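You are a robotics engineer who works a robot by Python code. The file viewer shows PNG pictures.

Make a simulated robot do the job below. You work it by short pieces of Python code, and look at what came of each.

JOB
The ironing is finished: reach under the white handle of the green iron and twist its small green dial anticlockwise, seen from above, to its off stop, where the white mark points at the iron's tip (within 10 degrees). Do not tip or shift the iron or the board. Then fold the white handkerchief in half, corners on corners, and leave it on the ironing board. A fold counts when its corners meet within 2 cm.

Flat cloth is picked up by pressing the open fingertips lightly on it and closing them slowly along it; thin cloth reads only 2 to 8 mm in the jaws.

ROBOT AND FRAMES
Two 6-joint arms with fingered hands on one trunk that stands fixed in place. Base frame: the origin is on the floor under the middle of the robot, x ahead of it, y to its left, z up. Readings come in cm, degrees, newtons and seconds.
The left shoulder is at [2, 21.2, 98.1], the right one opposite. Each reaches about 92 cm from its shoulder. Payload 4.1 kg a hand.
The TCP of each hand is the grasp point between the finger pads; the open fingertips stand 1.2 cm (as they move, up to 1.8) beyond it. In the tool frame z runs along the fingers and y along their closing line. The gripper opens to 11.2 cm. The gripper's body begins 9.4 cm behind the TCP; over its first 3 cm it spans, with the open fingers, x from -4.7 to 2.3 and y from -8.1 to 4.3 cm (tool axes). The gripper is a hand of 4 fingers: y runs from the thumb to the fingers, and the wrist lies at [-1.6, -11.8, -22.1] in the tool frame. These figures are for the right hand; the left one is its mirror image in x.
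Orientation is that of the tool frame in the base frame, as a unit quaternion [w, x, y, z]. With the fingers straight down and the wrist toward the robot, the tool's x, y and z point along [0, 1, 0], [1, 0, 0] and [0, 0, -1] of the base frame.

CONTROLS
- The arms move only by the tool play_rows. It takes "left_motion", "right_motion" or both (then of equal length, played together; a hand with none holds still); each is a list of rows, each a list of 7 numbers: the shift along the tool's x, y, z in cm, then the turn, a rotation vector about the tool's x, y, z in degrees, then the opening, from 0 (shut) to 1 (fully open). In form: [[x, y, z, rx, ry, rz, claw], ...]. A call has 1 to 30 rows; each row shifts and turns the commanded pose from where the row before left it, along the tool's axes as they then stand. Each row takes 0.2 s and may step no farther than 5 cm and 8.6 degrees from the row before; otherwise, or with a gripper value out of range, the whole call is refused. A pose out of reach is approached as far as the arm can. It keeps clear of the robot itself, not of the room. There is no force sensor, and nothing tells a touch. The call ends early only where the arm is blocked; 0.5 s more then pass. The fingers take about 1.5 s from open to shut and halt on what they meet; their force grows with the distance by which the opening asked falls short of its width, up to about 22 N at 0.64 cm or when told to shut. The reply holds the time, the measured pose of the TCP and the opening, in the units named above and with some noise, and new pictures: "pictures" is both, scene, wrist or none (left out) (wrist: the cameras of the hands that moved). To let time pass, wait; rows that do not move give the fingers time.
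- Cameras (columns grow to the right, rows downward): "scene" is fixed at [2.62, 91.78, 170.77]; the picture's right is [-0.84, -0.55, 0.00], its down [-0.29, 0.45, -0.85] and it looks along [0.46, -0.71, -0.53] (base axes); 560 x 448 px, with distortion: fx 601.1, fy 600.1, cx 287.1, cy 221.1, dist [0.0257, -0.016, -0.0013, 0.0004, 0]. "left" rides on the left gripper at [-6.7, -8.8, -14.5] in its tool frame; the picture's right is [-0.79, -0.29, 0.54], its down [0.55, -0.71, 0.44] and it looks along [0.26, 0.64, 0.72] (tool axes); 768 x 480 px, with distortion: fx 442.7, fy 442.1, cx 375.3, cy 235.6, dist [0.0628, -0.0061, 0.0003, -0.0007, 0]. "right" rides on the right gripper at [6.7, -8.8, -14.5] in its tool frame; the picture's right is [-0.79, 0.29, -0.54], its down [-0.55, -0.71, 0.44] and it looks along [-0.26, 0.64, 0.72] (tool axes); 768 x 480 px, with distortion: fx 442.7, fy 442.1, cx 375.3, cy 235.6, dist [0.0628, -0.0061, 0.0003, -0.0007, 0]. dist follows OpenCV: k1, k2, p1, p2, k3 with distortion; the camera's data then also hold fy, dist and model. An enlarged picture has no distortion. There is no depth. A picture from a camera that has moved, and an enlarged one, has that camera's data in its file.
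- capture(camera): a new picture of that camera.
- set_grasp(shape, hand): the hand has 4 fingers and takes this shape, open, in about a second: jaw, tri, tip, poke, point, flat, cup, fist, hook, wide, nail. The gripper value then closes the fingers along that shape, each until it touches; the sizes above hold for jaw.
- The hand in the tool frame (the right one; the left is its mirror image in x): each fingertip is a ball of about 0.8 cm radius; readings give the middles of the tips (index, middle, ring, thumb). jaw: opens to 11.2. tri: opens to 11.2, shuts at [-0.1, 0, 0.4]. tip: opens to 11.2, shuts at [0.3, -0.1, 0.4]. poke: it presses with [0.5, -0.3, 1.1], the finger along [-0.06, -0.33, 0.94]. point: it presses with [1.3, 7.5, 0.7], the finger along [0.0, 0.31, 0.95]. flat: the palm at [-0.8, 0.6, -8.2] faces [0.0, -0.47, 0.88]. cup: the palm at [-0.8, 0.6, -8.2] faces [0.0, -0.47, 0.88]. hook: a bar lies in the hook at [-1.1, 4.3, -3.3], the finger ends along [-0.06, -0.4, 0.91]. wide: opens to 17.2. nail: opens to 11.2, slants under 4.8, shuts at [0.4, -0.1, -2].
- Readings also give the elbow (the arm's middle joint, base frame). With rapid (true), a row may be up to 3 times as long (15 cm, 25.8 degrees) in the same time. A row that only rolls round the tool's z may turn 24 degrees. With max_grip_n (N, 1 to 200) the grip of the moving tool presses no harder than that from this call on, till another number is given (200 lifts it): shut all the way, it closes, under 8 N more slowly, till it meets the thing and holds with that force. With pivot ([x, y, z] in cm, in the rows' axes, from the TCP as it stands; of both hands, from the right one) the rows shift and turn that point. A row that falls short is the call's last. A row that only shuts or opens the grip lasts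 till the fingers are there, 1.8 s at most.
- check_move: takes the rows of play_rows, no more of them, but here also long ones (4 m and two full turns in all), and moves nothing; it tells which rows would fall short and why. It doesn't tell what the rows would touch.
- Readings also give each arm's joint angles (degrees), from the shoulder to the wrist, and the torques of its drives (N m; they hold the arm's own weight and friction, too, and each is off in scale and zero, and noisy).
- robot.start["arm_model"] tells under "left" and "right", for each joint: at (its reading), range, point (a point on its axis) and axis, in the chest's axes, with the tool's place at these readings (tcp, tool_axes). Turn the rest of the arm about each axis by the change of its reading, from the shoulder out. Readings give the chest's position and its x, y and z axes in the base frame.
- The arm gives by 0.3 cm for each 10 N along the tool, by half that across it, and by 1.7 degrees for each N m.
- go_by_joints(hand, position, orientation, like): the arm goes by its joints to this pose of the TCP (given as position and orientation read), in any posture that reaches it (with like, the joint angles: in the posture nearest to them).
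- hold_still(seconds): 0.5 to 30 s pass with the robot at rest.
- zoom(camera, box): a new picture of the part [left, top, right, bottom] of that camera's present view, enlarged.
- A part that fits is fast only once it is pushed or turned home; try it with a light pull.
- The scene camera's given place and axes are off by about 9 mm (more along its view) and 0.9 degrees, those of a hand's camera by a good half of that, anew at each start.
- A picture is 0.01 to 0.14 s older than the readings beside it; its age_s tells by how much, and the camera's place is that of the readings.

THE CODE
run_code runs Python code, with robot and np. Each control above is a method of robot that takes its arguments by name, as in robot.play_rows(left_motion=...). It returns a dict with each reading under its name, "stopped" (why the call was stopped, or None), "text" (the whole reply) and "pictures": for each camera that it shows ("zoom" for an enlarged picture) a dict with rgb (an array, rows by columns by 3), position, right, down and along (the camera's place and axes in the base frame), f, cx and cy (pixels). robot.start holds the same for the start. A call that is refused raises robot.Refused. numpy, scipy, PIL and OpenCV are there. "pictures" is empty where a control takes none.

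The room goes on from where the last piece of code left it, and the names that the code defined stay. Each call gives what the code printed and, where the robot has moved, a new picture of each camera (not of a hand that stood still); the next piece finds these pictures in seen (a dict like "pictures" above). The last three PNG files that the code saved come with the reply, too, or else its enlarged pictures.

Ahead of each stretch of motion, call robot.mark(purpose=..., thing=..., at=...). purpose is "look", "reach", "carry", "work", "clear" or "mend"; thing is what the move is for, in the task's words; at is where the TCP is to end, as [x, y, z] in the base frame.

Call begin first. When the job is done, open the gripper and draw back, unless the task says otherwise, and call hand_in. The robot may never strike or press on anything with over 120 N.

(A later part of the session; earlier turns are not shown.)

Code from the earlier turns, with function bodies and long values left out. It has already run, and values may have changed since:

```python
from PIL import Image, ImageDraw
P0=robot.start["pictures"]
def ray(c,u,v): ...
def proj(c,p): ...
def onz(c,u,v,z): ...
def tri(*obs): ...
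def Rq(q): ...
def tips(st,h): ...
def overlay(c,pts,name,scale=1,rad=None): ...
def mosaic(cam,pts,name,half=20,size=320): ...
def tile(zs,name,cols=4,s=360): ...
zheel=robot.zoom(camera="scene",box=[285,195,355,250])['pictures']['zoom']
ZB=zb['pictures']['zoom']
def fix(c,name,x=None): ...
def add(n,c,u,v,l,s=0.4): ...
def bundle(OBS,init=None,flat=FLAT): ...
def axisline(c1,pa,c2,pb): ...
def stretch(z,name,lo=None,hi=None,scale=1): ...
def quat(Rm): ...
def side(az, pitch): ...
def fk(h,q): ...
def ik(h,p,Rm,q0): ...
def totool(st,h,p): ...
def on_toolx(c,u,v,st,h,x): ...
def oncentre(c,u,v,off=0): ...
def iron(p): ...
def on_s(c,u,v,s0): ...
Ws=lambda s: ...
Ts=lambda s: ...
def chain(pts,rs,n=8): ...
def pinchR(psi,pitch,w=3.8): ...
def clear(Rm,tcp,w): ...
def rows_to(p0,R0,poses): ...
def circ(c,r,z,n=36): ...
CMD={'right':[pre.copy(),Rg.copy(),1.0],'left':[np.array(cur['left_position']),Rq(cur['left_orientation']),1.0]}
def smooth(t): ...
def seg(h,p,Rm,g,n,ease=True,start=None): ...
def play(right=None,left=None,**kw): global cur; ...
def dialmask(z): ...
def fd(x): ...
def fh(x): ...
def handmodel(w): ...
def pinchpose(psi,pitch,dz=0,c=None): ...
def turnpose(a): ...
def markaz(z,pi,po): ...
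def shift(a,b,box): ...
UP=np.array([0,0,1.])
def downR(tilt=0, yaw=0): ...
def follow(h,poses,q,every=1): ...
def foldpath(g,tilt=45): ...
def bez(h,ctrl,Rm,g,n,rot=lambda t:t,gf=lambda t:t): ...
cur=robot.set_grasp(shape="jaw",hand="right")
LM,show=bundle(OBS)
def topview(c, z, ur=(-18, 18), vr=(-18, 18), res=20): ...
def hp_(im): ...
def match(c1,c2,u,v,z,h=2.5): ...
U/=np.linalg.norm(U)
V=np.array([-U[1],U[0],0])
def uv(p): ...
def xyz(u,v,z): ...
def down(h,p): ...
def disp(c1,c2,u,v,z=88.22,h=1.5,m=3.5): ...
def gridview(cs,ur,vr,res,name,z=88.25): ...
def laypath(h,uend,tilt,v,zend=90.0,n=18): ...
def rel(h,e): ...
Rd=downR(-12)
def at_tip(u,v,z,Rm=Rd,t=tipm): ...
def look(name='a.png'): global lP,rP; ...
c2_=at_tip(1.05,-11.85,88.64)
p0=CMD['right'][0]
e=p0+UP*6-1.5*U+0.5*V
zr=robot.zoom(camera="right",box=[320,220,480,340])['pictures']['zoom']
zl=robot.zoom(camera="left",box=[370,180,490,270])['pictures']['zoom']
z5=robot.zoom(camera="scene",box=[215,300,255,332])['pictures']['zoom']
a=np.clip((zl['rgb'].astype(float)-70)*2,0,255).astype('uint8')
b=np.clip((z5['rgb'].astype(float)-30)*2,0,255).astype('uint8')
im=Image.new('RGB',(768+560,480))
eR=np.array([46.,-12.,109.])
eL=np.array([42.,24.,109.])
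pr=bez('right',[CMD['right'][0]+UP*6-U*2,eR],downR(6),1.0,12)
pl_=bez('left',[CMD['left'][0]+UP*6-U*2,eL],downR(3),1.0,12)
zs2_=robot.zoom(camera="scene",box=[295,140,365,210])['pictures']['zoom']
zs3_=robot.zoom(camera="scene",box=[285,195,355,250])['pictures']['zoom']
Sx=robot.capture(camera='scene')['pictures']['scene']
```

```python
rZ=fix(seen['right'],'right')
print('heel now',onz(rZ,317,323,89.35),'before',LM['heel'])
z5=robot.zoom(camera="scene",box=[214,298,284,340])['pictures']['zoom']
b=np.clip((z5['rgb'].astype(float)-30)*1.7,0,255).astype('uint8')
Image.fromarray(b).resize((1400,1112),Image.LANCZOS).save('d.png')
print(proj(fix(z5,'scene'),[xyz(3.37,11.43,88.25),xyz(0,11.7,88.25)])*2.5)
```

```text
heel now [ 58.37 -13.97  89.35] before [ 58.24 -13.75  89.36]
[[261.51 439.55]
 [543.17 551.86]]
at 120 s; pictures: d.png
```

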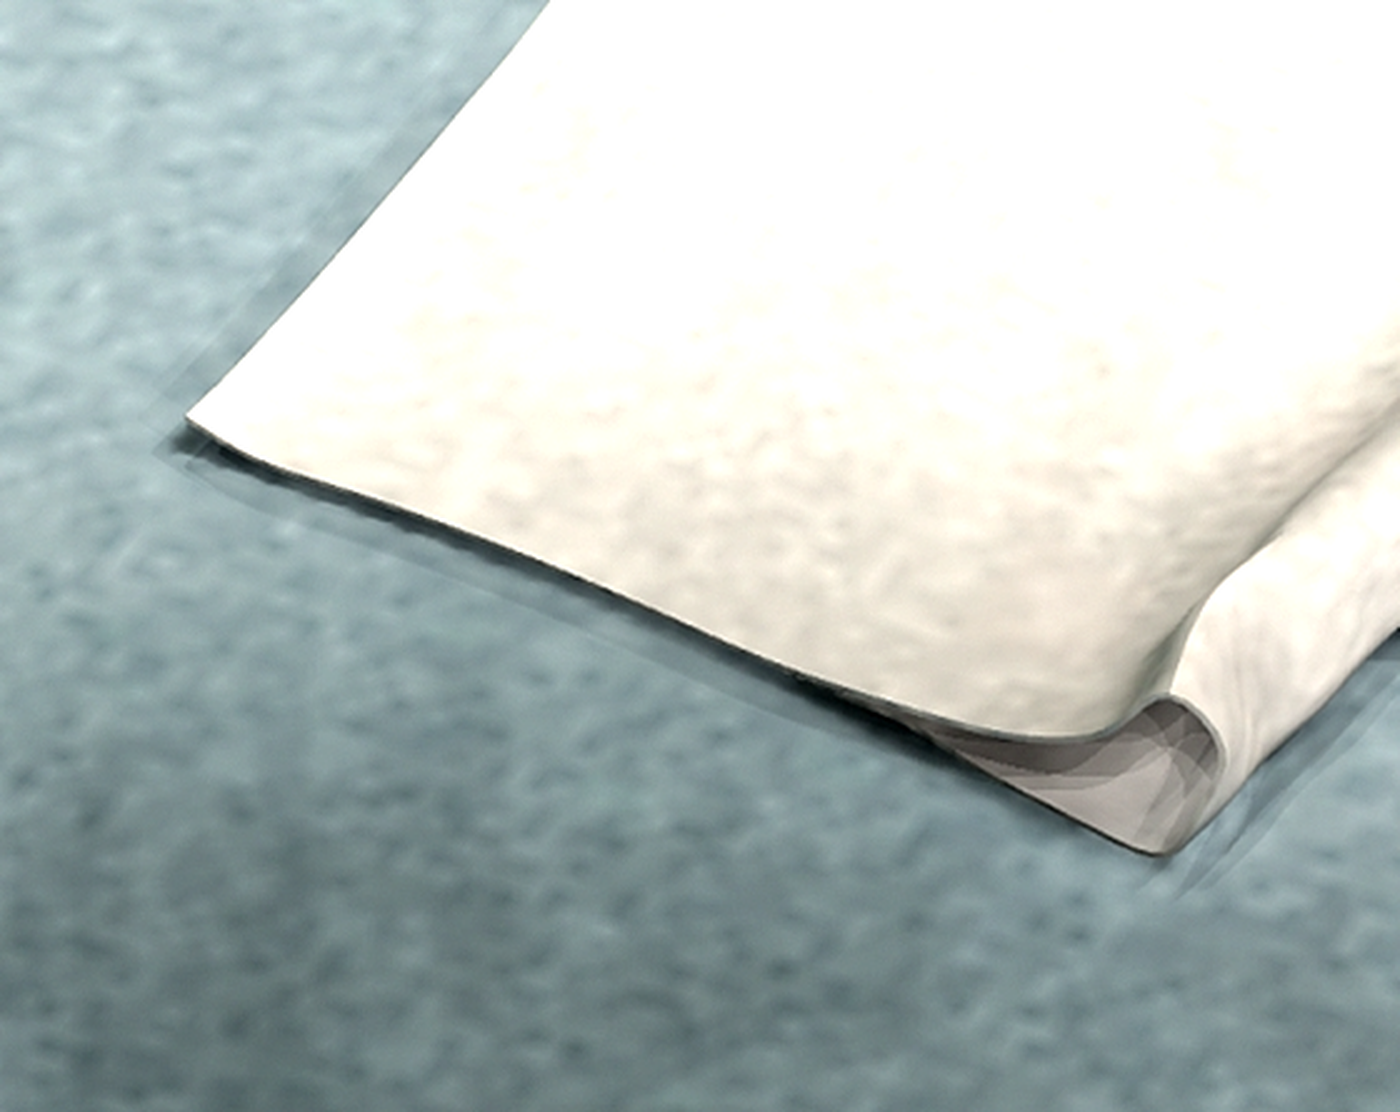

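Request:
hand_in()

```text
Handed in.
```

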